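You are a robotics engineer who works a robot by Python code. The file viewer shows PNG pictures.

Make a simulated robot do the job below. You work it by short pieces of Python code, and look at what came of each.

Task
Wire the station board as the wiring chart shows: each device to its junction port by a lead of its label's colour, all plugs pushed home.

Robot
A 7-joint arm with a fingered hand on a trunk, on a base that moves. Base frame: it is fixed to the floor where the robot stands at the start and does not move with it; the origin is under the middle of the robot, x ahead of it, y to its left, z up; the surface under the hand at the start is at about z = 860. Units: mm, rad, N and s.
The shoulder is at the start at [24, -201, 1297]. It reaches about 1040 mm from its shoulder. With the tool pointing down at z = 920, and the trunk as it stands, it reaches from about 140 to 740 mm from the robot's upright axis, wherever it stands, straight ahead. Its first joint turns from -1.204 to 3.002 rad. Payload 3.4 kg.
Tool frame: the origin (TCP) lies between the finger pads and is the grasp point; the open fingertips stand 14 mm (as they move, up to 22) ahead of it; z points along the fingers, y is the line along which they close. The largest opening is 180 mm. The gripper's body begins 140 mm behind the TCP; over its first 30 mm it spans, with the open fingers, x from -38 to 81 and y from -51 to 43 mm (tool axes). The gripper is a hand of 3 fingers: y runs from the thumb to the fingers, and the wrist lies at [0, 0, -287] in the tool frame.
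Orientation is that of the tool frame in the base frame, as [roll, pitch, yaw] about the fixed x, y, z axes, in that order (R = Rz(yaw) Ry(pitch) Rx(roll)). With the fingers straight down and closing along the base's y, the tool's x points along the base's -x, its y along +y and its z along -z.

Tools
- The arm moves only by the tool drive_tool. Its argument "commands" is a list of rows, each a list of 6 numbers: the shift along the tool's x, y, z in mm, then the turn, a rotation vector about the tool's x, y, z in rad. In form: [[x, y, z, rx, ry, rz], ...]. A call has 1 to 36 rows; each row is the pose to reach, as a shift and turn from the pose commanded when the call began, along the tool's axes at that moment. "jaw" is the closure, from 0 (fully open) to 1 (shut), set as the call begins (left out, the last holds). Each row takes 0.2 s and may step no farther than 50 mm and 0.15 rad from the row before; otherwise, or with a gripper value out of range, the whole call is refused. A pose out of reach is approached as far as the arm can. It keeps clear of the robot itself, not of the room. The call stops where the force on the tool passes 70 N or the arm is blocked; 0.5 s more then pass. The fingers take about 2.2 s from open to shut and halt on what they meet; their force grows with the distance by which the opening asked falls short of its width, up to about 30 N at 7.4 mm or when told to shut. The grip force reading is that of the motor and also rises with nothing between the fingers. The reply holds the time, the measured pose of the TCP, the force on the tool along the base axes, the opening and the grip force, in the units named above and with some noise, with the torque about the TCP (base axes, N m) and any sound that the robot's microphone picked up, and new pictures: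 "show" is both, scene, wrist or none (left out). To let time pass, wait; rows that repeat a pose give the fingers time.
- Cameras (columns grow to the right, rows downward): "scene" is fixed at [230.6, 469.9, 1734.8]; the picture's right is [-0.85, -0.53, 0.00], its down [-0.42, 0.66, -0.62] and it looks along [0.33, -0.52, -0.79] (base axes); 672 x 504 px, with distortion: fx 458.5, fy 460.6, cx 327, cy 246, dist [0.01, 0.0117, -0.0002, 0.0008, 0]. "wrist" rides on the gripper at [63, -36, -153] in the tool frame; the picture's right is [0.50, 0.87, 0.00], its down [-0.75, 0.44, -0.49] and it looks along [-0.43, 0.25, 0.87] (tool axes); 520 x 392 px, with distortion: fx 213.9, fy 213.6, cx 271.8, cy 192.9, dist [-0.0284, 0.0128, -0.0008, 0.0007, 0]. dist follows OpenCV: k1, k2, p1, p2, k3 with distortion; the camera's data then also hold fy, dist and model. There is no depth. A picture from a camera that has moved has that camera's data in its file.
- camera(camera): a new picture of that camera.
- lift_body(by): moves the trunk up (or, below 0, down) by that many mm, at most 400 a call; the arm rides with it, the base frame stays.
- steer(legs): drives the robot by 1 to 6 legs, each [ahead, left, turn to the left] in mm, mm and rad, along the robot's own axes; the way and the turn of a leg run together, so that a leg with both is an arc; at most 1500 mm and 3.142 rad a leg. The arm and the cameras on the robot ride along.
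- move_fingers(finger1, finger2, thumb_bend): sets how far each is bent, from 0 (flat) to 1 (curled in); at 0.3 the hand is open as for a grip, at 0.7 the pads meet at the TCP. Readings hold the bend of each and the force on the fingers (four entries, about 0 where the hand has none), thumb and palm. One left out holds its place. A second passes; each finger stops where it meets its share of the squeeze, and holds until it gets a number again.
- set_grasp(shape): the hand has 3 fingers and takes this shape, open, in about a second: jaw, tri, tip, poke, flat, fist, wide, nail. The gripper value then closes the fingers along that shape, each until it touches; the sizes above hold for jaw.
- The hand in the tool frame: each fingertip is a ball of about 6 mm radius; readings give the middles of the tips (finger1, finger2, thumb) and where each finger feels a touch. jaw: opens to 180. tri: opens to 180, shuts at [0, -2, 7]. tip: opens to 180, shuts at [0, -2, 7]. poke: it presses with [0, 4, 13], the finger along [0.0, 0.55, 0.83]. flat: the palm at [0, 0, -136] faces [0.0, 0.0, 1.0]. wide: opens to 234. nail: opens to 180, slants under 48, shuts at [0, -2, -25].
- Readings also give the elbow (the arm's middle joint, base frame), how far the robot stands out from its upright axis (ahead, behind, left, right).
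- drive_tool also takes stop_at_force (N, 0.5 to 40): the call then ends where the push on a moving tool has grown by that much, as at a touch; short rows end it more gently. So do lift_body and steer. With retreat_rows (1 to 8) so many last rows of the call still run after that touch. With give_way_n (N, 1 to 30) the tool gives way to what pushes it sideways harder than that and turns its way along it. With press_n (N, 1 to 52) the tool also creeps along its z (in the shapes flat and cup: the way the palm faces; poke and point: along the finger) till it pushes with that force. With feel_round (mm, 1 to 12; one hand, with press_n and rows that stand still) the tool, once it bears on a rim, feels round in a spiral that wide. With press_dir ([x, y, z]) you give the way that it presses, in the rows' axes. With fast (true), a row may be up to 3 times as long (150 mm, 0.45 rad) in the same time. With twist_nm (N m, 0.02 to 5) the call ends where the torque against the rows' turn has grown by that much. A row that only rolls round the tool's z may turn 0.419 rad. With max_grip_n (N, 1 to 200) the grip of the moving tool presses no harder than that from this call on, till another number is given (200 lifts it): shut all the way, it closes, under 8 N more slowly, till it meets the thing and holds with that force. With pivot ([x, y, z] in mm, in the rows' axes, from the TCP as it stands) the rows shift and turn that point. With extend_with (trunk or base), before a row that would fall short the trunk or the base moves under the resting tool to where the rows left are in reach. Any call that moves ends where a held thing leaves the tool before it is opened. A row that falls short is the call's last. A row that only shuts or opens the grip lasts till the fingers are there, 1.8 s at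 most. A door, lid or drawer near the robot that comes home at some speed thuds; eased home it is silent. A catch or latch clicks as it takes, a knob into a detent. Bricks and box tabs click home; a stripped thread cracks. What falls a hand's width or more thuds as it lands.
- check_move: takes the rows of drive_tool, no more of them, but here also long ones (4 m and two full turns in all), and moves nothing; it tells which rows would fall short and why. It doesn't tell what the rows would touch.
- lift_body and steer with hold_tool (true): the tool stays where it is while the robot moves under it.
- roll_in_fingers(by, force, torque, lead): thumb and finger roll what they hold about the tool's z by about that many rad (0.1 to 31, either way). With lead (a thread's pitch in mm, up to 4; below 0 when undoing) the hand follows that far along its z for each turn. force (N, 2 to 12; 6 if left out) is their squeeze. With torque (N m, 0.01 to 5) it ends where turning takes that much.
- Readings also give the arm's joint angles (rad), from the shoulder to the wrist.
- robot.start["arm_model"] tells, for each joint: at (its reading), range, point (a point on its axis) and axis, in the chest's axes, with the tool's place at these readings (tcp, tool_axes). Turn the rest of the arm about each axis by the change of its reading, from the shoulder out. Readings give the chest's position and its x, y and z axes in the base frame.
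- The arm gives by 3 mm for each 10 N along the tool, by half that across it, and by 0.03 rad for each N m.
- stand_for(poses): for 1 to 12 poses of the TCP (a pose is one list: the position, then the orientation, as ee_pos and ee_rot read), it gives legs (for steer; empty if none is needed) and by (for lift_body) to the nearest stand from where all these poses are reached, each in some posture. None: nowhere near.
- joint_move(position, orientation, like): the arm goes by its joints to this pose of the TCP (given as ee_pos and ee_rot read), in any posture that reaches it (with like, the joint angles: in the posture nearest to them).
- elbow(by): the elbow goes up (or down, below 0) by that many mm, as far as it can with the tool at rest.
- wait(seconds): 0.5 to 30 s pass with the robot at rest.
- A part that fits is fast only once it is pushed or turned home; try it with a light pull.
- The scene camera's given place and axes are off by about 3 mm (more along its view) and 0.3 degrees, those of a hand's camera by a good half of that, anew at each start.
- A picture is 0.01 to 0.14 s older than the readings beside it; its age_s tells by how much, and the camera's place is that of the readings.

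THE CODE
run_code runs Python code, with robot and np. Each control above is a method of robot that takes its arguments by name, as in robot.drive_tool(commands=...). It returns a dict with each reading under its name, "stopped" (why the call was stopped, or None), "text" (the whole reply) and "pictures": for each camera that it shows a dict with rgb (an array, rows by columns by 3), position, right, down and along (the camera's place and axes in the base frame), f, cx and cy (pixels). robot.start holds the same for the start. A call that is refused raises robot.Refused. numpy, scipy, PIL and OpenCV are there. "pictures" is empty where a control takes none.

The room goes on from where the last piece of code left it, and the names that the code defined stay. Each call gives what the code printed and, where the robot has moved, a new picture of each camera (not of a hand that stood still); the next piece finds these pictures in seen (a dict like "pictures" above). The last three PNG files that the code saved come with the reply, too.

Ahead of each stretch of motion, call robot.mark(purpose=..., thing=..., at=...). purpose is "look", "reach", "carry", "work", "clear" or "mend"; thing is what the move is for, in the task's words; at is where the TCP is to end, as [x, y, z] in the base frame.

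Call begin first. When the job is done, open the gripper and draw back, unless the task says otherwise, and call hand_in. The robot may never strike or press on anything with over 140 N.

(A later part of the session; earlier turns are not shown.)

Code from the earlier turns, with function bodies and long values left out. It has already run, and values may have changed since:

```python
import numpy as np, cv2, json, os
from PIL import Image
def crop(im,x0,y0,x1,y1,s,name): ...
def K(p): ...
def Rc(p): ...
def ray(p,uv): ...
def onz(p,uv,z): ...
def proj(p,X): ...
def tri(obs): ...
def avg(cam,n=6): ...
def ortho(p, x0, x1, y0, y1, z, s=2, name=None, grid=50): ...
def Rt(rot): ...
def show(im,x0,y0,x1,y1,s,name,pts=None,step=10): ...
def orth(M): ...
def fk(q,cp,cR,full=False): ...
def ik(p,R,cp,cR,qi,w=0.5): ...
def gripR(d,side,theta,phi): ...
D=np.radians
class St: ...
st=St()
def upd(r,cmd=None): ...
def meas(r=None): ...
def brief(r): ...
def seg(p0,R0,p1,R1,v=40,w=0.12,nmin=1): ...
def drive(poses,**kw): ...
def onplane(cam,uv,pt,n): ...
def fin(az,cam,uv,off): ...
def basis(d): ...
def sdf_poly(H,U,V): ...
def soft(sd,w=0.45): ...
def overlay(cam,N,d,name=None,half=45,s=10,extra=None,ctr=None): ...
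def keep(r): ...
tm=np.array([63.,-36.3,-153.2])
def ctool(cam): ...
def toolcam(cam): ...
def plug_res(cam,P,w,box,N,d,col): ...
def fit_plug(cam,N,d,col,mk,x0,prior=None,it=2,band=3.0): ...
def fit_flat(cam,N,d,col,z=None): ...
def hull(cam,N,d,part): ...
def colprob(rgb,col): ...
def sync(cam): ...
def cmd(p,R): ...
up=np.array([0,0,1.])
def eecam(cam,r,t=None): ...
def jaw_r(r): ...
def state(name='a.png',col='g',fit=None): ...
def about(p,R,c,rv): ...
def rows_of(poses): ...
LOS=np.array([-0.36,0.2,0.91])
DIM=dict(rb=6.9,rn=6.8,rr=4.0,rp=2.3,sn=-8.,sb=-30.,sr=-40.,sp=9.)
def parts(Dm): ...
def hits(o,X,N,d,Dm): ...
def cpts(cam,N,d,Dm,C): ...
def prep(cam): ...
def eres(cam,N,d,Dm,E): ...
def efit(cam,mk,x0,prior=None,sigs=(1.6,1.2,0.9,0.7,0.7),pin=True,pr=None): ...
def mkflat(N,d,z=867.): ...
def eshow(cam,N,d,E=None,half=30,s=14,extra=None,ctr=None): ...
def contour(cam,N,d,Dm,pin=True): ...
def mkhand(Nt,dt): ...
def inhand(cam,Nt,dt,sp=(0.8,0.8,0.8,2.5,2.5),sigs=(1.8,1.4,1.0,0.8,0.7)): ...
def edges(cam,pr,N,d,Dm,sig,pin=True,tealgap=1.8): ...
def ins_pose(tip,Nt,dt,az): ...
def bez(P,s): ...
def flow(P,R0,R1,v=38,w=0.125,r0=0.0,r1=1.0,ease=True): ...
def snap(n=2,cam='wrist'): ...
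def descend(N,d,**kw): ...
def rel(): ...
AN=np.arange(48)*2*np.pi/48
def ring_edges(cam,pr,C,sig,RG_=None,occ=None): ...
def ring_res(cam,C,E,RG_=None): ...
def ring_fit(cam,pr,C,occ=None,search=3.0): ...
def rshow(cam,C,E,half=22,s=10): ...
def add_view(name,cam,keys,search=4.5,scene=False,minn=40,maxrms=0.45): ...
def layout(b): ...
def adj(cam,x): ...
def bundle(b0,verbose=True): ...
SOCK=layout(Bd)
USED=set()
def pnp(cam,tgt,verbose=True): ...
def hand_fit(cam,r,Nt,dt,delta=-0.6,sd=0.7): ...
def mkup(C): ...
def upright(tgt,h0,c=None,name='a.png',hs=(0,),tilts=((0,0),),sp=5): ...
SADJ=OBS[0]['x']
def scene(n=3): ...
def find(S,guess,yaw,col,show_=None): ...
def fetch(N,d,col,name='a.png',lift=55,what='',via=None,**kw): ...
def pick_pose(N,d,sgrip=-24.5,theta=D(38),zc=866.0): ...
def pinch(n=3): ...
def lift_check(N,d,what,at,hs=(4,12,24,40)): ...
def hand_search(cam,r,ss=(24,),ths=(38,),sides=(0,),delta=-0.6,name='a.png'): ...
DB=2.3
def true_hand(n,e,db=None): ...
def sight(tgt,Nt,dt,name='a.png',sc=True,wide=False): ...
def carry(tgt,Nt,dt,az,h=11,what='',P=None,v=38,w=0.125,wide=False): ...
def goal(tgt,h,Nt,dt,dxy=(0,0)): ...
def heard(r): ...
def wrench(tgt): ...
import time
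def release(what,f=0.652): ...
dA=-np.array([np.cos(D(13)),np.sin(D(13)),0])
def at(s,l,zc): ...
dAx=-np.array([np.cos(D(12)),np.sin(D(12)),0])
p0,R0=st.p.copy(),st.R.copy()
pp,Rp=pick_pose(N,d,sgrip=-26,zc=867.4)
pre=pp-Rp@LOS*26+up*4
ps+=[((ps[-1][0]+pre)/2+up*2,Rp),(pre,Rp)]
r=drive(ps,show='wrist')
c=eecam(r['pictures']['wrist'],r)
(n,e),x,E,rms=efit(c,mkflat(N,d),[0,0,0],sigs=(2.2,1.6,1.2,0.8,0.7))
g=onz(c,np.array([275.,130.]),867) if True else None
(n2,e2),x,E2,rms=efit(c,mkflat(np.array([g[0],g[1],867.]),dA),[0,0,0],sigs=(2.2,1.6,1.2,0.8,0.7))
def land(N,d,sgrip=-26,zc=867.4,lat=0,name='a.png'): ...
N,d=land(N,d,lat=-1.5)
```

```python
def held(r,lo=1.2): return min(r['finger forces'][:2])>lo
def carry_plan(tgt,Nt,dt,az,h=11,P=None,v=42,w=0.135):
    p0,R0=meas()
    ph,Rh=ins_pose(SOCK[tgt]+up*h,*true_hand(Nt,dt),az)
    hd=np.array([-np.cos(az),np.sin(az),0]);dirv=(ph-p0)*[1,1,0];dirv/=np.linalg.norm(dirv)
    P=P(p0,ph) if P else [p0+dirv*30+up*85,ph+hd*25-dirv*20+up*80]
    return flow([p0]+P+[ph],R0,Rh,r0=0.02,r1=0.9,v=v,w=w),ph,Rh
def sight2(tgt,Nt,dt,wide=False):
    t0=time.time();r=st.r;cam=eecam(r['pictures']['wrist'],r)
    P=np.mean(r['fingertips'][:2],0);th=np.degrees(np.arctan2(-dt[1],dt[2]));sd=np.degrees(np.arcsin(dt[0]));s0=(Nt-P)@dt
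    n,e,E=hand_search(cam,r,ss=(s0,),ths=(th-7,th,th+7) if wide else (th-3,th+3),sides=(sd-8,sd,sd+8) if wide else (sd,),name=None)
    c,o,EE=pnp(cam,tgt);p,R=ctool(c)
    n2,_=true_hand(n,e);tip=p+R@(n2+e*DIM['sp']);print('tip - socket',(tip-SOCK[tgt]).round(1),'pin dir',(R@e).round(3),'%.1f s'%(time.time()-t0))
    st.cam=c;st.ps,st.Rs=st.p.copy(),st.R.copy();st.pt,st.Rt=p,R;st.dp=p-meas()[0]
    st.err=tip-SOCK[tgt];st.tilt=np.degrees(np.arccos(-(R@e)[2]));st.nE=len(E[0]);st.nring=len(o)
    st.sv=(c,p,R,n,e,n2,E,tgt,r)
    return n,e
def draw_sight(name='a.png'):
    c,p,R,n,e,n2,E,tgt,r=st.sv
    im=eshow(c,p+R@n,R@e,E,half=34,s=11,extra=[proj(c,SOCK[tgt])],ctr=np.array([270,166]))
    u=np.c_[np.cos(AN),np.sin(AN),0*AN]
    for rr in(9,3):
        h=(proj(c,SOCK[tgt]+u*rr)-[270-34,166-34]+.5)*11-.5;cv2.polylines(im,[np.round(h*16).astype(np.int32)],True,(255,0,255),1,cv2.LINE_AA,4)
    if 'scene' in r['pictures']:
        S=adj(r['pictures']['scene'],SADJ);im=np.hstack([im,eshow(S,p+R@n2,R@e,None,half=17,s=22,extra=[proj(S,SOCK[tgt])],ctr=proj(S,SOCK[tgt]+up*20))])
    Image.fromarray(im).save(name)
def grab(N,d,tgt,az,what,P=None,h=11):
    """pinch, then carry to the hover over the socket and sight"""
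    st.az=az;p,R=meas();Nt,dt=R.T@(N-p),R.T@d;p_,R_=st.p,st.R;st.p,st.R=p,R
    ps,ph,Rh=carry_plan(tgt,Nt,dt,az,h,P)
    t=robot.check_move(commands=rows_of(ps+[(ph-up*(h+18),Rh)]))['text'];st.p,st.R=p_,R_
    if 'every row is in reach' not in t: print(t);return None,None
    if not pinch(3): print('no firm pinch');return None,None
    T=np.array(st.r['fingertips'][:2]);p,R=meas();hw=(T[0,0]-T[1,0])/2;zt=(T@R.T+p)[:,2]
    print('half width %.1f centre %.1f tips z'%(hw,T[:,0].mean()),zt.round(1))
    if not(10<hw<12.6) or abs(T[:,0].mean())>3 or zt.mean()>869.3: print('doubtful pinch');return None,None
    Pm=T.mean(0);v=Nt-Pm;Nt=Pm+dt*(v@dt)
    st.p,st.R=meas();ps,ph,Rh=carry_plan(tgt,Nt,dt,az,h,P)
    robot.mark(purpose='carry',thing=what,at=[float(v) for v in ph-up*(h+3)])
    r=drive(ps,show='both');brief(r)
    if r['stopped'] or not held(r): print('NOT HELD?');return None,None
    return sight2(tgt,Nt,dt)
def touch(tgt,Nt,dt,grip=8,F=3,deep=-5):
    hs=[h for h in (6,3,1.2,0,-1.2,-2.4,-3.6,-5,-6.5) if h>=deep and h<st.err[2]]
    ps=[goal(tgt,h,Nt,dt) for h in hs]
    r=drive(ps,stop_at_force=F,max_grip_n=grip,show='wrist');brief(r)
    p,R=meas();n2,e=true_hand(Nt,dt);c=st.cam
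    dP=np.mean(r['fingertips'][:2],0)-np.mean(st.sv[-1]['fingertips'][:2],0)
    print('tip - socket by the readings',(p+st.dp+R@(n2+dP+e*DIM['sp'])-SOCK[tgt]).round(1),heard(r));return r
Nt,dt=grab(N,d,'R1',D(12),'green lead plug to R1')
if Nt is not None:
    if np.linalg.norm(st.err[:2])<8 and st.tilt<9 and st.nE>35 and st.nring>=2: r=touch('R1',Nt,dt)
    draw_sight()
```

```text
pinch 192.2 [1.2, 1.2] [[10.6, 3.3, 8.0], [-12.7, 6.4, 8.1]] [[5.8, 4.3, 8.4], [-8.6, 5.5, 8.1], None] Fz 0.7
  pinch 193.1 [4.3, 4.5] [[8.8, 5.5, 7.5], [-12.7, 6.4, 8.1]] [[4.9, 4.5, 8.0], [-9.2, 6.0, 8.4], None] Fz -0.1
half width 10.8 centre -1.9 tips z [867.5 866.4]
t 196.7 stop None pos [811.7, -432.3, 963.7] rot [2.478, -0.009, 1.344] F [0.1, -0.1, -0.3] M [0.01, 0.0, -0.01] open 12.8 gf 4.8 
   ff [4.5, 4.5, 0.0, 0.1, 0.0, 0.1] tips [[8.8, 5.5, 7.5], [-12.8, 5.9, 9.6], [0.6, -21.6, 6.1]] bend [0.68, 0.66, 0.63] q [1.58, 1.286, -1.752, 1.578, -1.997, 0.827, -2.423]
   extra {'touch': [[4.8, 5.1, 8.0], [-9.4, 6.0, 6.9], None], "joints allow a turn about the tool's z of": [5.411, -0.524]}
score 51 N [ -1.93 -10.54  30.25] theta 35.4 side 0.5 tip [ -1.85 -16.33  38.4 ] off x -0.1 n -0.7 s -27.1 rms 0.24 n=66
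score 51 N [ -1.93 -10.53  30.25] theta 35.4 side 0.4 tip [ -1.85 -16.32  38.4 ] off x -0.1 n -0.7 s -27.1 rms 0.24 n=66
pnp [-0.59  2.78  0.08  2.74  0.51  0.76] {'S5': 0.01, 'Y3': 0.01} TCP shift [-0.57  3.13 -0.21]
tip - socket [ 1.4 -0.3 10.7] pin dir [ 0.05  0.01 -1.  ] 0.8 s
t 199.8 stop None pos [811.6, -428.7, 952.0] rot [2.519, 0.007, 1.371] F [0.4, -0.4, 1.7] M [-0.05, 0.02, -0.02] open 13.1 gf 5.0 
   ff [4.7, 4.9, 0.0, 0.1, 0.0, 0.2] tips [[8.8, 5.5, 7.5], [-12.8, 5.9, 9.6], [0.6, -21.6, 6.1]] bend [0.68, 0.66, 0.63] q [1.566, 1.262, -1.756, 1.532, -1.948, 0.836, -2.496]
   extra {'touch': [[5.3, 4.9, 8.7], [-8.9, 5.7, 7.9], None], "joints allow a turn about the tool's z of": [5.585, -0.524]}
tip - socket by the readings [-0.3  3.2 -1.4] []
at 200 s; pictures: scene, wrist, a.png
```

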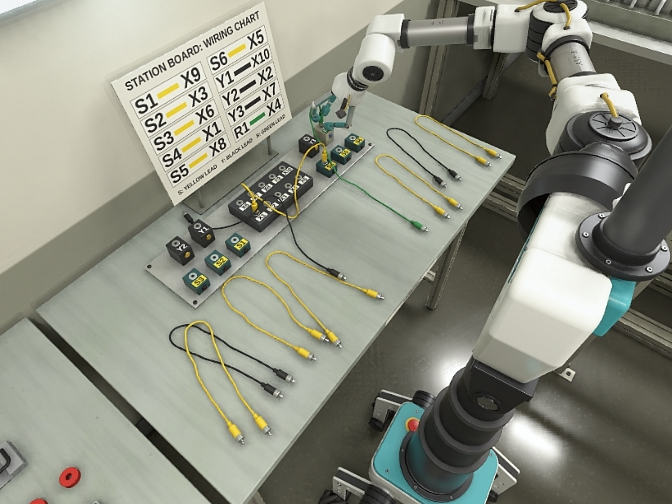

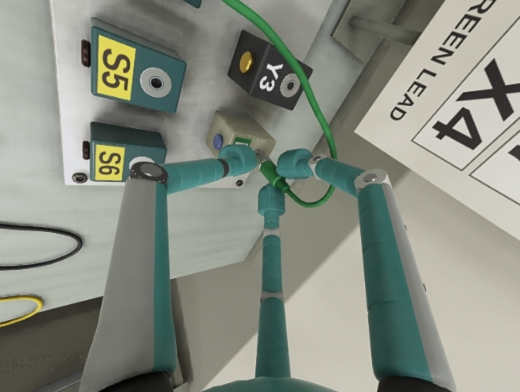

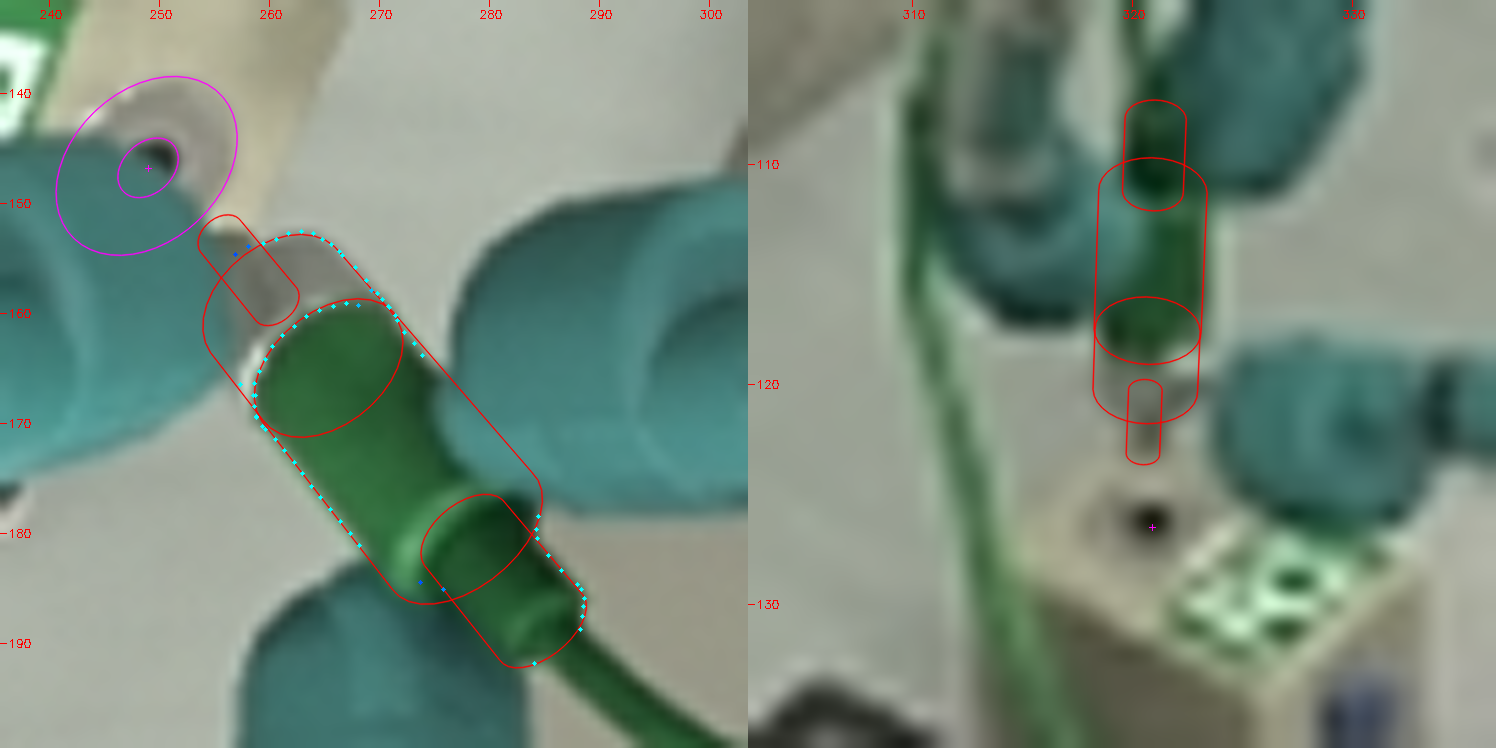

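```python
print('cmd',st.p,'sight cmd',st.ps)
Nt2,dt2=sight2('R1',Nt,dt);draw_sight()
```

```text
cmd [ 811.48 -428.22  945.98] sight cmd [ 811.03 -428.63  961.24]
score 47 N [-2.21 -9.45 30.01] theta 34.2 side -0.3 tip [ -2.26 -15.08  38.28] off x -0.1 n -0.5 s -26.3 rms 0.23 n=67
score 46 N [-2.2  -9.46 30.  ] theta 34.3 side -0.3 tip [ -2.24 -15.09  38.26] off x -0.1 n -0.5 s -26.3 rms 0.23 n=66
pnp [-0.3   0.37 -0.82  0.8   1.13 -0.04] {'S5': 0.01, 'Y3': 0.01} TCP shift [-0.42  0.45 -1.01]
tip - socket [ 0.6 -0.1 -1.3] pin dir [ 0.02 -0.02 -1.  ] 0.9 s
at 200 s; pictures: a.png
```

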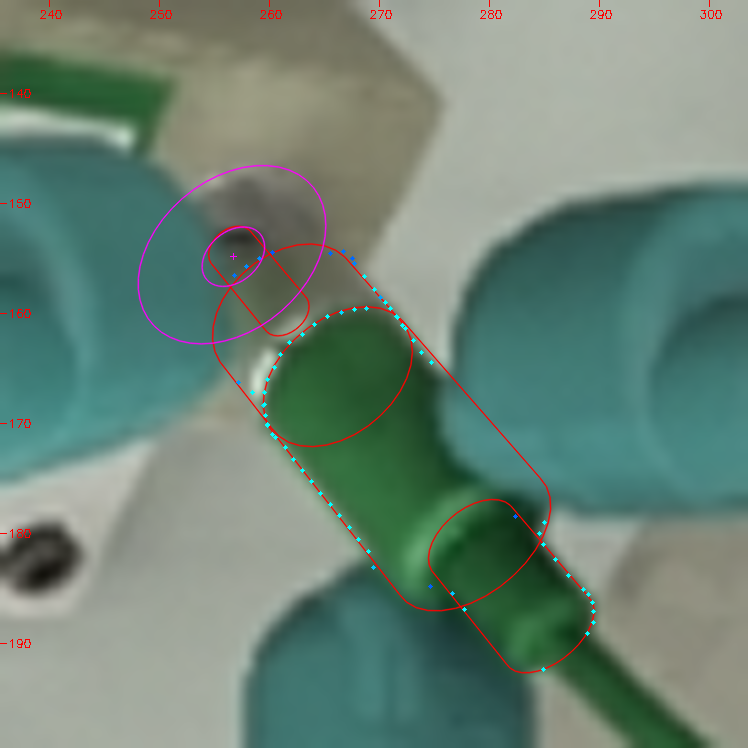

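```python
print(st.r['text'][:300].replace('\n',' | '));print([l for l in st.r['text'].split('\n') if ':' not in l or 'short' in l])
r=robot.camera(camera='wrist');print({k:v for k,v in r.items() if k not in('pictures','text')})
```

```text
time: 199.8 | ee_pos: [811.6, -428.7, 952.0] | ee_rot: [2.519, 0.007, 1.371] | force: [0.4, -0.4, 1.7] | moment: [-0.05, 0.02, -0.02] | opening: 13.1 | grip_force: 5.0 | shape: fingers | bend: [0.68, 0.66, 0.63] | finger forces: [4.7, 4.9, 0.0, 0.1, 0.0, 0.2] | fingertips: [[8.8, 5.5, 7.5], [-12.8, 5.9, 9.6], [0.6, -21
[]
{'stopped': None, 'taken': ''}
at 203 s; pictures: none, as the robot has not moved
```

```python
Nt,dt=Nt2,dt2
robot.mark(purpose='work',thing='press the green plug home in R1',at=[float(v) for v in st.p-up*8])
r=drive([(st.p,st.R)],max_grip_n=18);brief(r)
if r['force'][2]>0.8:
    r=keep(robot.move_fingers(finger1=0.73,finger2=0.73,thumb_bend=0.672));brief(r)
```

```text
t 203.2 stop None pos [811.7, -428.6, 951.6] rot [2.524, 0.005, 1.37] F [-0.7, -0.6, 2.1] M [-0.07, -0.02, 0.0] open 13.2 gf 5.1 
   ff [4.8, 5.0, 0.0, 0.0, 0.0, 0.0] tips [[8.8, 5.5, 7.5], [-12.8, 7.1, 9.2], [0.6, -21.6, 6.1]] bend [0.68, 0.66, 0.63] q [1.564, 1.262, -1.758, 1.531, -1.948, 0.836, -2.496]
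   extra {'mean force': [0.26, 0.37, 2.67], 'touch': [[5.2, 6.0, 7.4], [-9.1, 5.8, 8.0], None], "joints allow a turn about the tool's z of": [5.585, -0.524]}
t 204.2 stop None pos [811.8, -428.3, 951.8] rot [2.521, 0.006, 1.373] F [0.0, -0.4, 2.9] M [-0.01, -0.03, 0.03] open 1.8 gf 6.5 
   ff [6.5, 6.5, 0.0, 0.0, 0.0, 0.1] tips [[9.1, 0.9, 7.6], [-12.9, 5.2, 7.8], [0.7, -13.4, 7.3]] bend [0.69, 0.67, 0.67] q [1.564, 1.262, -1.758, 1.531, -1.948, 0.834, -2.496]
   extra {'mean force': [0.28, -0.04, 2.7], 'touch': [[4.6, 2.0, 7.1], [-9.0, 4.1, 7.7], None]}
at 204 s; pictures: scene, wrist
```

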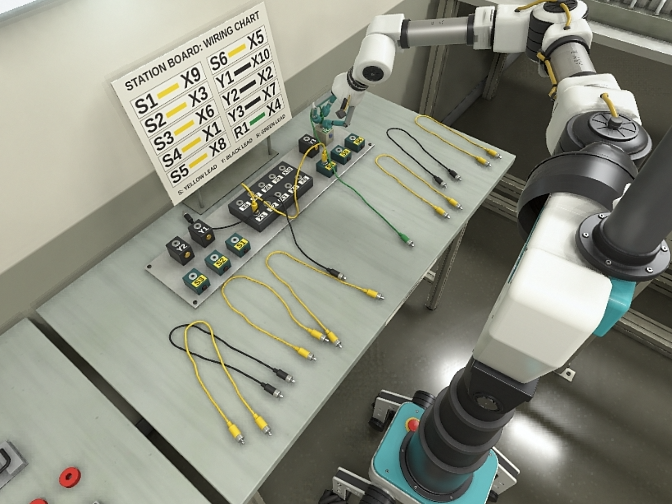

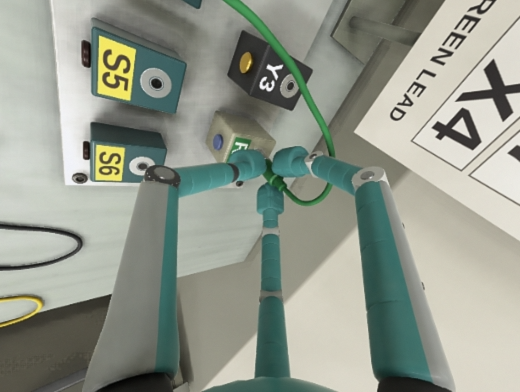

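```python
def tipsrel(tgt,r=None):
    r=r or st.r;p,R=meas(r);T=np.array(r['fingertips']);P=T[:2].mean(0)
    hd=np.array([-np.cos(st.az),np.sin(st.az),0]);B=np.array([hd,np.cross(up,-hd),up]).T
    o=(p+st.dp+R@(P+(P-tm)/np.linalg.norm(P-tm)*DB)-SOCK[tgt])@B
    print('   pinch rel socket (toward hand, left, up)',o.round(1),'half width %.1f'%((T[0,0]-T[1,0])/2),'F',r['force'],'ff',r['finger forces'][:2],r['finger forces'][4],heard(r));return o
hd=np.array([-np.cos(st.az),np.sin(st.az),0])
tipsrel('R1')
p0,R0=st.p.copy(),st.R.copy()
r=drive([(p0-up*2.5,R0),(p0-up*5+hd*0.3,R0),(p0-up*7.5+hd*0.8,R0)]);o=tipsrel('R1')
if not heard(r) and held(r):
    b=float(np.clip(2.0-o[0],-2,5))
    r=drive([(p0-up*10+hd*(0.8+b*0.4),R0),(p0-up*12.5+hd*(0.8+b*0.8),R0),(p0-up*15+hd*(0.8+b),R0)],show='wrist');o=tipsrel('R1')
brief(r)
```

```text
pinch rel socket (toward hand, left, up) [ 2.2  1.  34. ] half width 11.0 F [0.0, -0.4, 2.9] ff [6.5, 6.5] 0.0 []
   pinch rel socket (toward hand, left, up) [ 3.8 -0.  25.8] half width 8.6 F [-1.3, 0.8, 3.2] ff [5.3, 5.2] 0.1 []
   pinch rel socket (toward hand, left, up) [ 3.7 -1.7 20.3] half width 9.2 F [-3.0, 0.9, 4.7] ff [6.5, 6.4] 0.0 []
t 206.9 stop None pos [811.6, -430.1, 937.8] rot [2.521, 0.006, 1.367] F [-3.0, 0.9, 4.7] M [-0.04, -0.02, -0.03] open 2.7 gf 6.5 
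   ff [6.5, 6.4, 0.1, 0.0, 0.0, 0.0] tips [[6.5, 3.3, 6.7], [-11.9, 0.5, 6.3], [0.7, -13.4, 7.3]] bend [0.7, 0.68, 0.67] q [1.539, 1.25, -1.763, 1.517, -1.96, 0.806, -2.482]
   extra {'touch': [[4.5, 5.3, 10.2], [-8.3, 2.6, 13.4], None], "joints allow a turn about the tool's z of": [5.585, -0.524]}
at 207 s; pictures: scene, wrist
```

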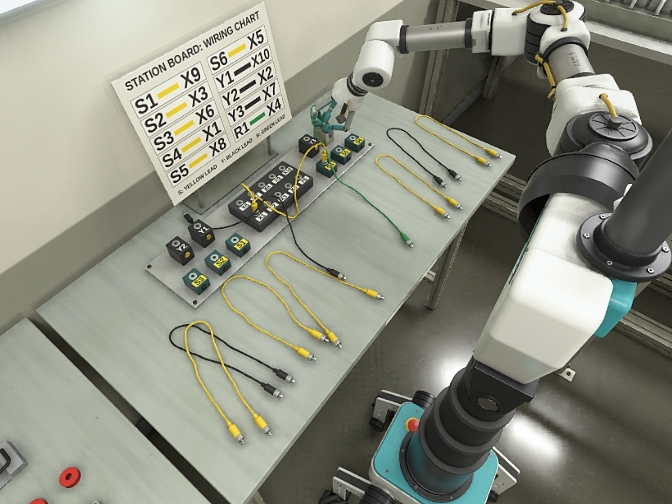

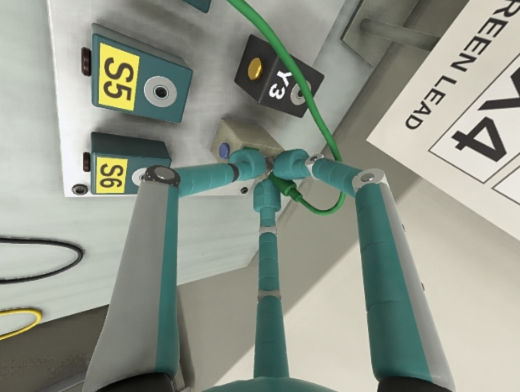

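```python
cam=eecam(st.r['pictures']['wrist'],st.r);c,o,EE=pnp(cam,'R1');st.cam=c
M=SOCK['R1'];pr=prep(c);best=[]
def mk(x):
    e=np.array([x[3]/30,x[4]/30,-1.]);e/=np.linalg.norm(e);return M+[x[0],x[1],0]-e*x[2],e
for h in (4,7,10):
  for tx in (-3,-6,-9,-12):
    for ty in (-3,0,3):
        (n,e),x,E,rms=efit(c,mk,[0,0,h,tx,ty],prior=lambda x:np.r_[x[:2]/0.3,(x[2]-7)/10,x[3:]/50],pin=False,pr=pr,sigs=(1.8,1.2,0.8,0.7))
        res=np.abs(eres(c,n,e,DIM,E))/np.sqrt(E[3]);best.append(((E[3]*np.exp(-(res/0.45)**2)).sum(),n,e,E,rms,x))
best.sort(key=lambda b:-b[0])
for b in best[:5]:print('%.0f'%b[0],b[5].round(1),b[2].round(2),'%.2f'%b[4])
_,n,e,E,rms,x=best[0]
S=adj(seen['scene'],SADJ)
Image.fromarray(np.hstack([eshow(c,n,e,E,half=36,s=11),eshow(S,n,e,None,half=18,s=22,extra=[proj(S,M)],ctr=proj(S,M+up*20))])).save('a.png')
show(seen['wrist']['rgb'],220,120,340,230,8,'b.png');0
```

```text
pnp [-0.4   1.82 -0.56  2.22  0.69  0.18] {'S5': 0.01} TCP shift [-0.46  2.07 -0.82]
39 [-0.   0.   6.6 -3.3 -0.4] [-0.11 -0.01 -0.99] 0.20
39 [-0.   0.   6.6 -3.3 -0.4] [-0.11 -0.01 -0.99] 0.20
39 [-0.   0.   6.6 -3.3 -0.4] [-0.11 -0.01 -0.99] 0.20
39 [-0.   0.   6.6 -3.3 -0.4] [-0.11 -0.01 -0.99] 0.20
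39 [-0.   0.   6.6 -3.3 -0.4] [-0.11 -0.01 -0.99] 0.20
at 207 s; pictures: a.png, b.png
```

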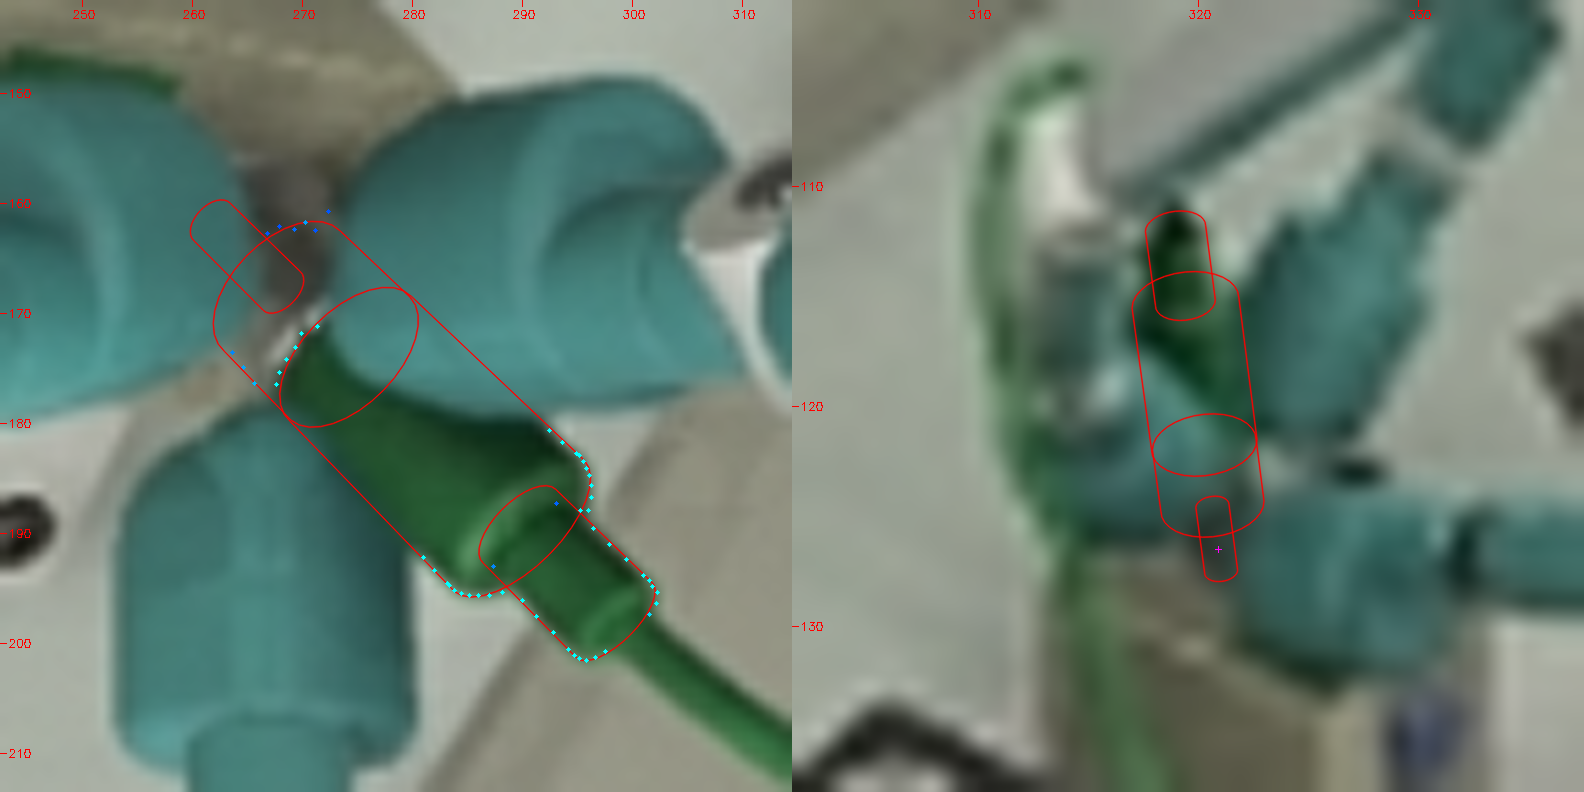

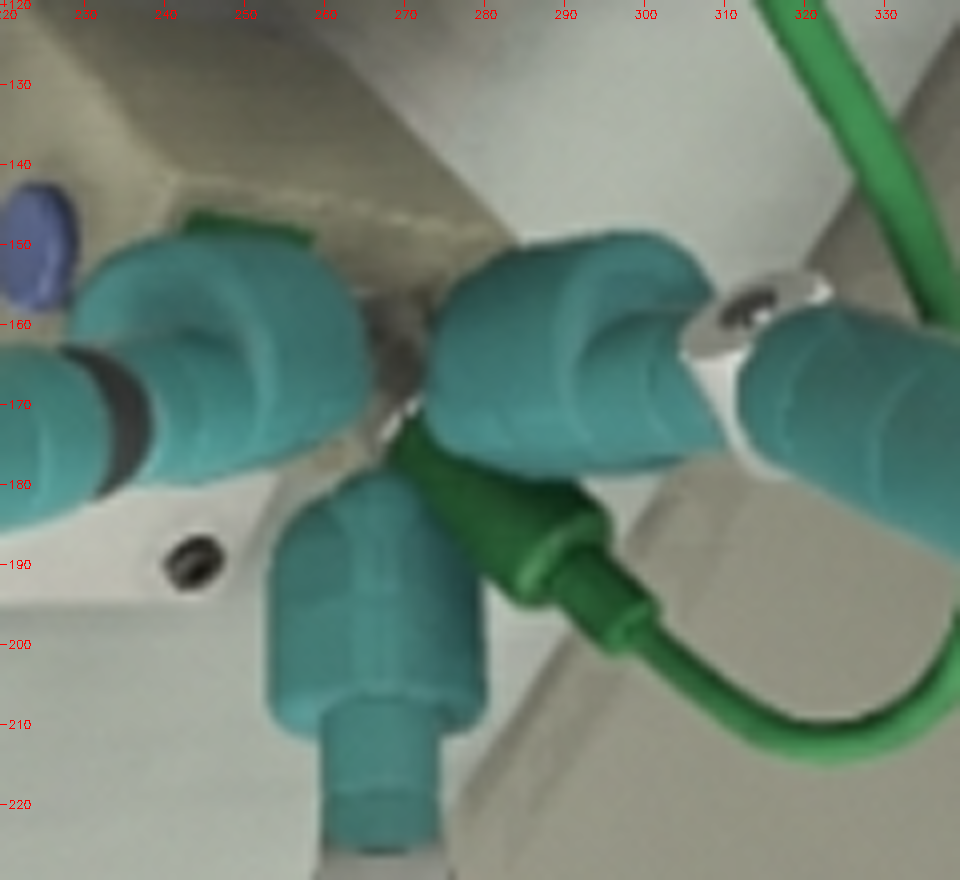

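```python
PC=np.array([0,4.6,6.8])
def hand_for(tgt,o,P=PC):
    """commanded position that puts the tool point P at o=(toward hand, left, up) from the socket, in the present orientation"""
    p,R=meas();hd=np.array([-np.cos(st.az),np.sin(st.az),0]);B=np.array([hd,np.cross(up,-hd),up]).T
    now=p+st.dp+R@(P+(P-tm)/np.linalg.norm(P-tm)*DB)
    return st.p+(SOCK[tgt]+B@np.array(o,float)-now)
def regrip(tgt,far=3.5,h=44.5):
    r=keep(robot.move_fingers(finger1=0.66,finger2=0.66,thumb_bend=0.668));tipsrel(tgt)
    q=hand_for(tgt,(-far,0,h));p0=st.p.copy();dv=q-p0;dz=np.array([0,0,dv[2]]);dh=dv-dz
    r=drive([(p0+dz*0.35,st.R),(p0+dz*0.8+dh*0.2,st.R),(p0+dz+dh*0.7,st.R),(q,st.R)],max_grip_n=10,show='wrist');tipsrel(tgt);st.rg=r
    r=keep(robot.move_fingers(finger1=0.705,finger2=0.705));o=tipsrel(tgt);print('   touch',r.get('touch'),r['fingertips'])
    return o
o=regrip('R1')
show(st.rg['pictures']['wrist']['rgb'],220,120,340,230,7,'a.png');0
```

```text
pinch rel socket (toward hand, left, up) [-1.8  0.8 19.5] half width 14.6 F [-1.5, 0.7, 1.8] ff [0.1, 0.2] 0.1 []
   pinch rel socket (toward hand, left, up) [-4.4  0.7 44.6] half width 13.2 F [0.2, 0.2, -0.7] ff [0.1, 0.1] 0.1 []
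   pinch rel socket (toward hand, left, up) [-3.  -0.9 43.1] half width 8.3 F [-0.2, -1.3, 0.5] ff [4.6, 4.8] 0.0 []
   touch [[3.4, 2.6, 8.9], [-3.7, 3.8, 7.8], None] [[8.2, 4.4, 7.6], [-8.5, 3.7, 8.6], [-0.1, -14.9, 6.7]]
at 211 s; pictures: scene, wrist, a.png
```

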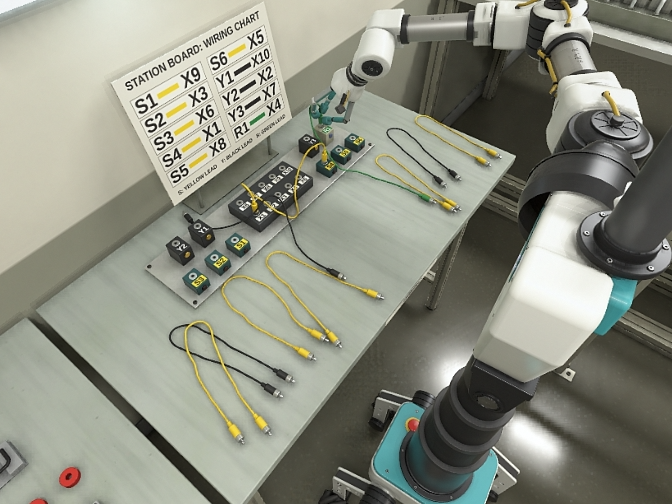

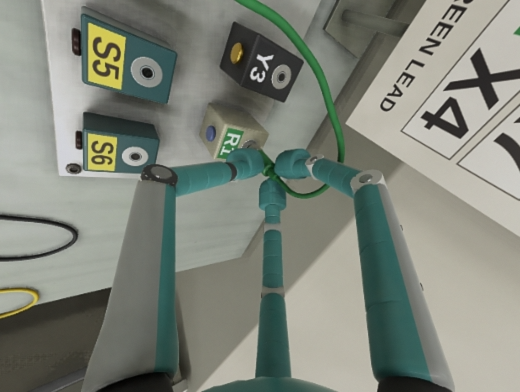

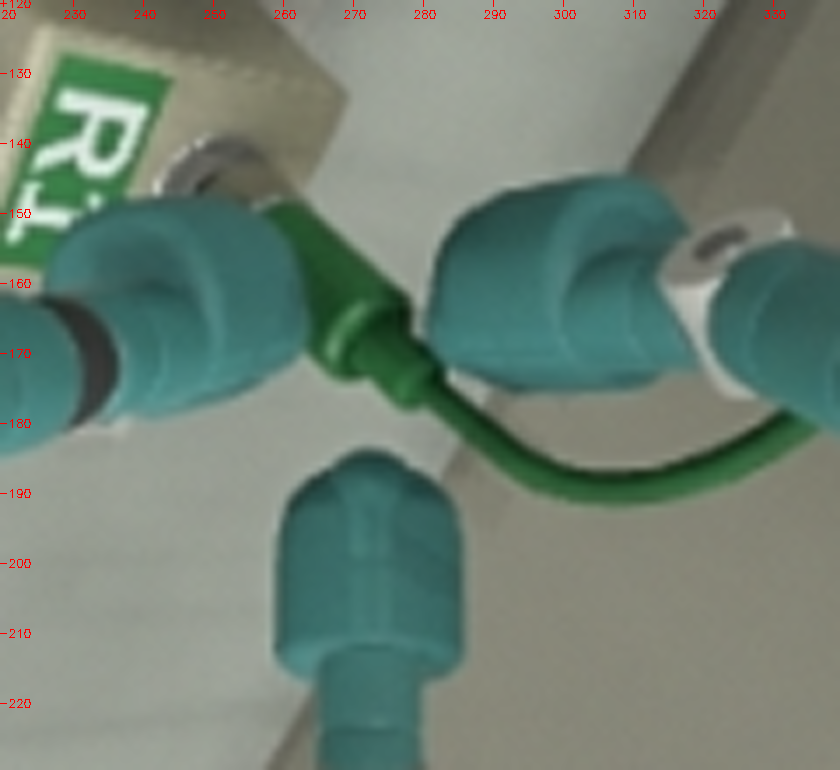

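```python
def seat(tgt,o,tries=3):
    hd=np.array([-np.cos(st.az),np.sin(st.az),0]);lf=np.cross(up,-hd);p0,R0=st.p.copy(),st.R.copy()
    b=p0-hd*o[0]-lf*o[1];dn=o[2]-34.5+8.0
    ps=[(p0*0.4+b*0.6-up*1.0,R0),(b-up*3+hd*0.6,R0)]+[(b-up*(3+(dn-3)*f)+hd*(0.6+4.6*g),R0) for f,g in((.25,.4),(.5,.7),(.75,.88),(1,1))]
    r=drive(ps);o=tipsrel(tgt)
    for i in range(tries):
        if heard(r) or not held(r,0.8) or r['force'][2]>19:break
        p0=st.p.copy();cor=-hd*np.clip(o[0],-4,4)-lf*np.clip(o[1],-3,3);dn=float(np.clip((16-r['force'][2])*0.7,1.0,5))
        r=drive([(p0+cor*0.6-up*dn*0.3,R0),(p0+cor-up*dn*0.7+hd*dn*0.2,R0),(p0+cor-up*dn+hd*dn*0.35,R0)]);o=tipsrel(tgt)
    return bool(heard(r)),o
def tug(tgt):
    """unload and pull lightly on the sleeve"""
    R0=st.R.copy();p0=st.p.copy();F=max(st.r['force'][2],0)
    q=hand_for(tgt,(0,0,36));q[2]=p0[2]+F*0.72+4.5
    r=drive([(p0+(q-p0)*0.4,R0),(p0+(q-p0)*[.85,.85,.72],R0),(p0+(q-p0)*[1,1,.9],R0),(q,R0)],show='wrist');tipsrel(tgt);return r
ok,o=seat('R1',o)
if ok:
    robot.mark(purpose='work',thing='light pull on the green plug in R1',at=[float(v) for v in st.p+up*12]);r=tug('R1');brief(r)
    show(r['pictures']['wrist']['rgb'],220,120,340,230,7,'a.png')
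S=adj(robot.camera(camera='scene')['pictures']['scene'],SADJ);ortho(S,330,900,-680,120,866,s=1.7,name='b.png',grid=50);0
```

```text
pinch rel socket (toward hand, left, up) [-0.6  2.  38.5] half width 4.9 F [0.5, 1.0, 13.4] ff [7.8, 6.8] 0.0 []
   pinch rel socket (toward hand, left, up) [-1.2  2.3 38.2] half width 5.4 F [0.7, 0.7, 14.6] ff [7.9, 7.1] 0.0 []
   pinch rel socket (toward hand, left, up) [-0.7 -0.7 39. ] half width 5.8 F [2.2, 0.6, 15.3] ff [8.9, 7.0] 0.1 []
   pinch rel socket (toward hand, left, up) [-0.6 -0.6 37.4] half width 6.1 F [1.3, 0.5, 16.2] ff [9.0, 7.7] 0.1 []
at 218 s; pictures: scene, wrist, b.png
```

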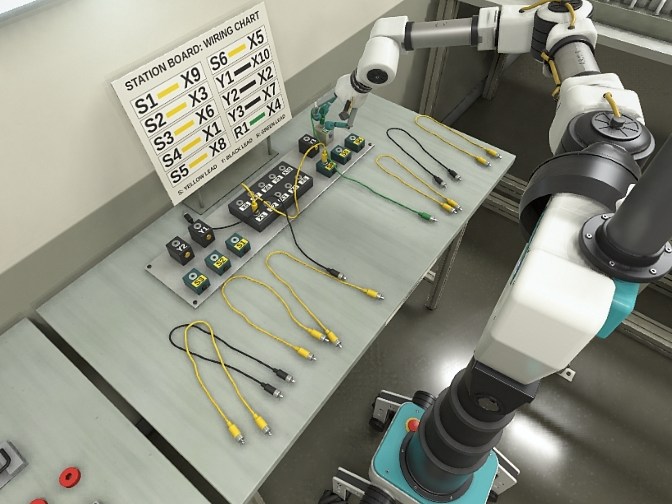

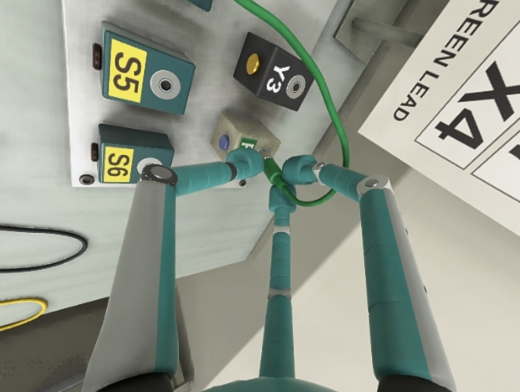

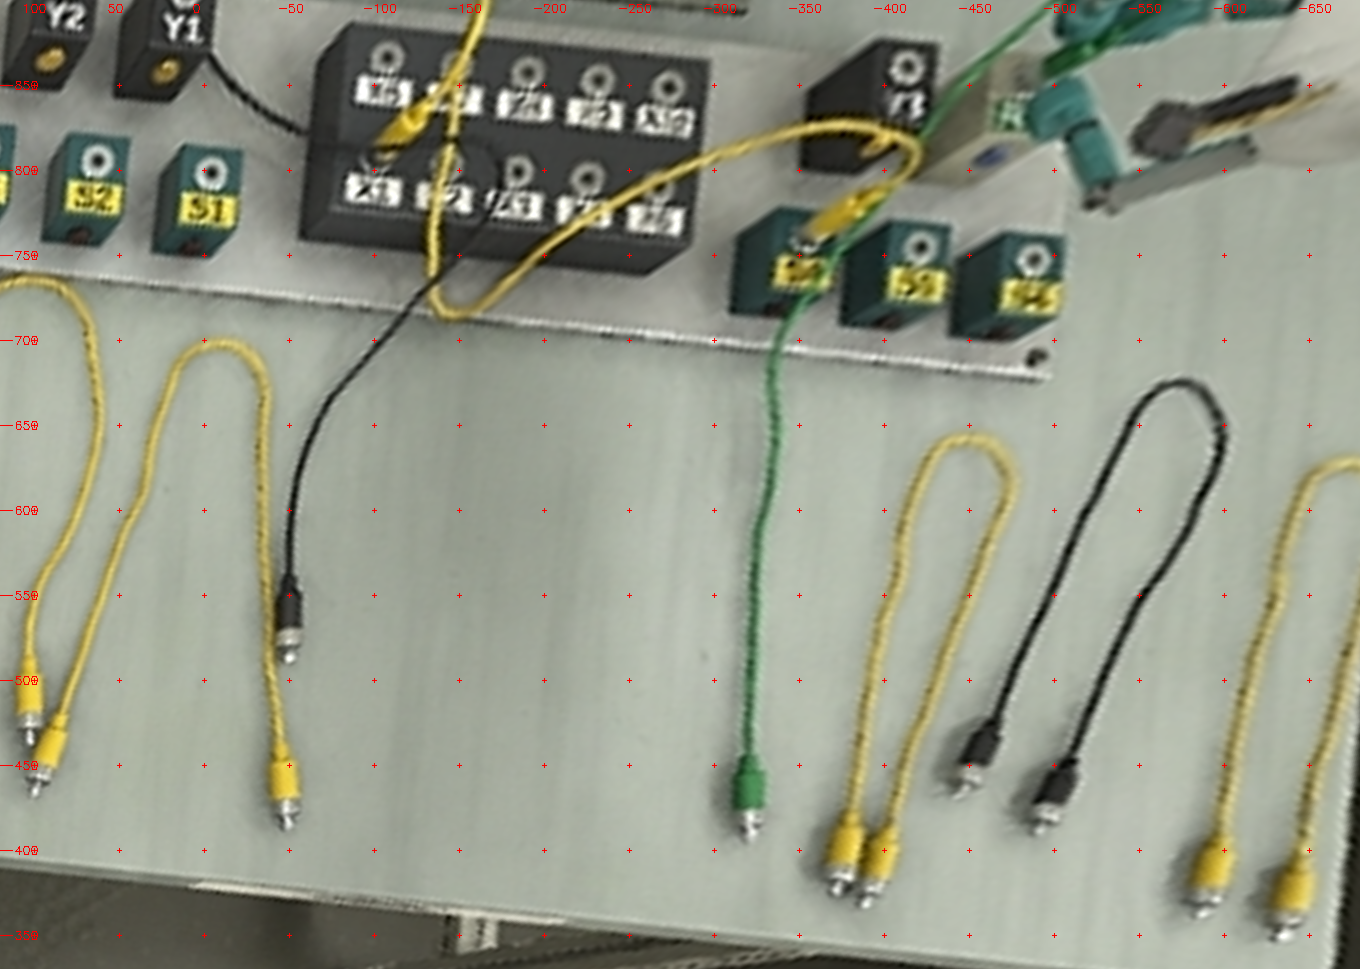

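```python
def standing(tgt,pic=None,hs=(0,3,7),name='a.png',r=None):
    r=r or st.r;cam=eecam(pic if pic is not None else r['pictures']['wrist'],r);c,o,EE=pnp(cam,tgt);st.cam=c
    M=SOCK[tgt];pr=prep(c);best=[]
    def mk(x):
        e=np.array([x[3]/30,x[4]/30,-1.]);e/=np.linalg.norm(e);return M+[x[0],x[1],0]-e*x[2],e
    for h in hs:
      for tx,ty in ((0,0),(3,0),(-3,0),(0,3),(0,-3)):
        (n,e),x,E,rms=efit(c,mk,[0,0,h,tx,ty],prior=lambda x:np.r_[x[:2]/0.3,(x[2]-4)/10,x[3:]/20],pin=False,pr=pr,sigs=(1.8,1.2,0.8))
        res=np.abs(eres(c,n,e,DIM,E))/np.sqrt(E[3]);best.append(((E[3]*np.exp(-(res/0.45)**2)).sum(),n,e,E,rms,x))
    best.sort(key=lambda b:-b[0]);sc,n,e,E,rms,x=best[0]
    hd=np.array([-np.cos(st.az),np.sin(st.az),0]);B=np.array([hd,np.cross(up,-hd),up]).T
    print('score %.0f gap %.1f rms %.2f'%(sc,x[2],rms),'sleeve (toward hand, left, up)',((n-e*36-M)@B).round(1))
    if name:Image.fromarray(eshow(c,n,e,E,half=36,s=11)).save(name)
    return x[2],(n-e*36-M)@B
brief(st.r);g,sl=standing('R1',seen['wrist'])
```

```text
t 218.0 stop None pos [806.7, -430.7, 949.5] rot [2.504, 0.005, 1.373] F [1.3, 0.5, 16.2] M [-0.03, -0.23, 0.02] open 12.2 gf 8.1 
   ff [9.0, 7.7, 0.0, 0.0, 0.1, 0.0] tips [[5.9, 10.9, 7.8], [-6.3, 13.2, 7.3], [-0.1, -14.9, 6.7]] bend [0.68, 0.67, 0.66] q [1.555, 1.278, -1.766, 1.546, -1.963, 0.803, -2.48]
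   extra {'touch': [[4.0, 8.9, 9.1], [-4.8, 10.0, 9.7], None], "joints allow a turn about the tool's z of": [5.585, -0.524]}
pnp [-1.01  1.93  0.18  2.68  0.18 -1.24] {'S5': 0.03, 'Y3': 0.02} TCP shift [-1.13  2.07 -0.07]
score 33 gap 3.5 rms 0.24 sleeve (toward hand, left, up) [ 4.5 -1.9 39.2]
at 218 s; pictures: a.png
```

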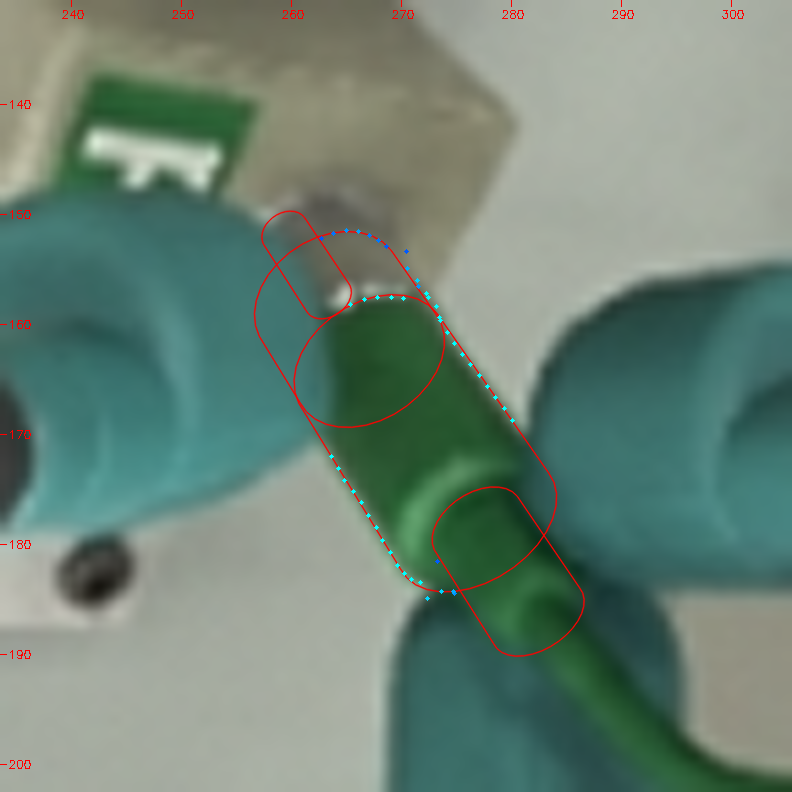

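```python
hd=np.array([-np.cos(st.az),np.sin(st.az),0]);lf=np.cross(up,-hd);p0,R0=st.p.copy(),st.R.copy()
cor=-hd*5.0+lf*1.5
r=drive([(p0+cor*0.4,R0),(p0+cor*0.75-up*0.5,R0),(p0+cor-up*1.5,R0)],show='wrist');o=tipsrel('R1');brief(r)
g,sl=standing('R1')
```

```text
pinch rel socket (toward hand, left, up) [-4.9 -0.9 33.7] half width 5.9 F [1.6, -0.1, 11.7] ff [6.4, 5.5] 0.0 ['heard: snap']
t 219.1 stop None pos [811.2, -432.1, 946.6] rot [2.51, 0.007, 1.374] F [1.6, -0.1, 11.7] M [-0.02, -0.16, 0.01] open 11.2 gf 5.9 
   ff [6.4, 5.5, 0.0, 0.0, 0.0, 0.0] tips [[5.8, 10.8, 7.7], [-6.0, 11.8, 8.0], [-0.1, -14.9, 6.7]] bend [0.68, 0.68, 0.66] q [1.55, 1.262, -1.766, 1.525, -1.957, 0.801, -2.491]
   extra {'touch': [[3.8, 6.7, 8.7], [-3.9, 8.8, 9.5], None], "joints allow a turn about the tool's z of": [5.585, -0.524], 'heard': 'snap'}
pnp [-0.54  2.45 -0.7   3.26  0.56 -1.27] {'S5': 0.03, 'Y3': 0.02} TCP shift [-0.7   2.65 -1.04]
score 36 gap -1.4 rms 0.20 sleeve (toward hand, left, up) [-0.1 -2.  34.5]
at 219 s; pictures: scene, wrist, a.png
```

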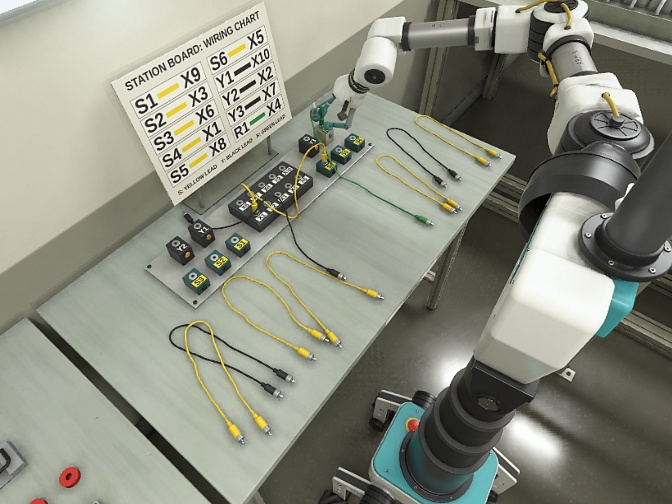

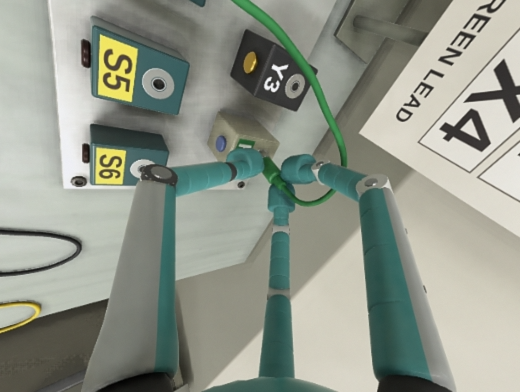

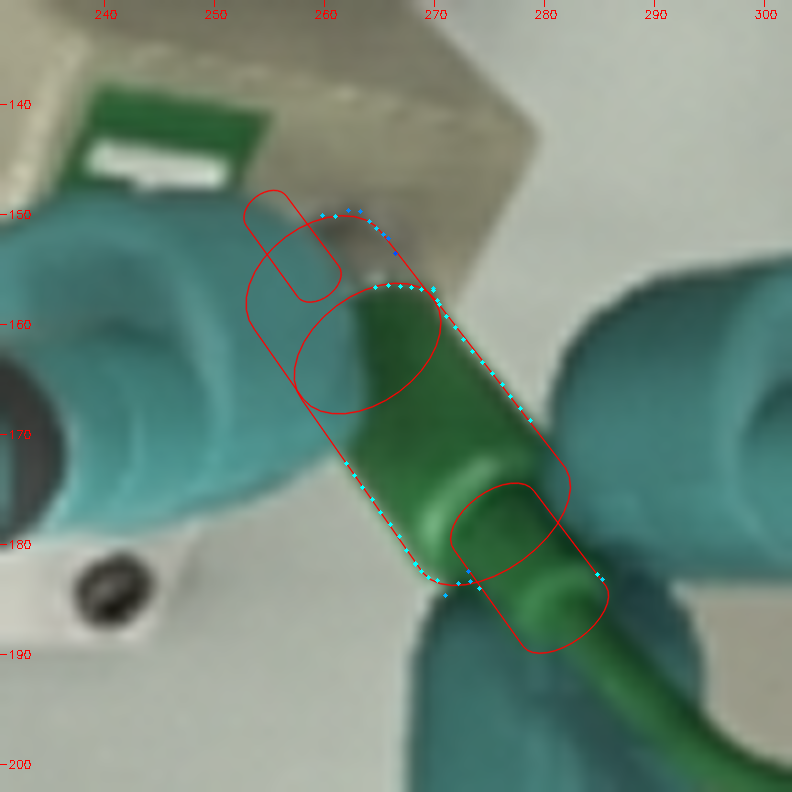

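```python
def tug(tgt,far=0):
    """unload and pull lightly on the sleeve"""
    R0=st.R.copy();p0=st.p.copy();F=max(st.r['force'][2],0)
    q=hand_for(tgt,(-far,0,36));q[2]=p0[2]+F*0.72+4.5
    robot.mark(purpose='work',thing='light pull on the plug in '+tgt,at=[float(v) for v in q])
    r=drive([(p0+(q-p0)*0.4,R0),(p0+(q-p0)*[.85,.85,.72],R0),(p0+(q-p0)*[1,1,.9],R0),(q,R0)],show='wrist',max_grip_n=8);tipsrel(tgt);return r
r=tug('R1',far=3);g,sl=standing('R1',hs=(0,3));USED.add('R1')
release('green lead plug in R1')
ims=[]
for i in range(3):
    p=robot.camera(camera='scene')['pictures']['scene'];S=adj(p,SADJ);ims.append(ortho(S,340,560,-460,-160,866,s=1.6,grid=50))
    if i<2:r=keep(robot.wait(seconds=1));print(r['time'])
Image.fromarray(np.hstack(ims)).save('b.png')
```

```text
pinch rel socket (toward hand, left, up) [-3.3 -0.1 34.2] half width 5.3 F [2.1, -0.8, -0.4] ff [1.3, 1.6] 0.2 []
pnp [ 0.62  1.05 -0.45  0.29 -0.07  1.8 ] {'S5': 0.04, 'S6': 0.04, 'Y3': 0.02} TCP shift [ 0.78  1.27 -0.46]
score 34 gap -1.6 rms 0.18 sleeve (toward hand, left, up) [ 0.3 -1.9 34.3]
open [[13.3, 8.6, 7.0], [-14.5, 8.9, 7.2], [-0.3, -21.8, 6.1]] [0.0, 0.0, 0.0, 0.1, 0.0, 0.1]
224.0
225.0
at 225 s; pictures: scene, wrist, a.png, b.png
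```

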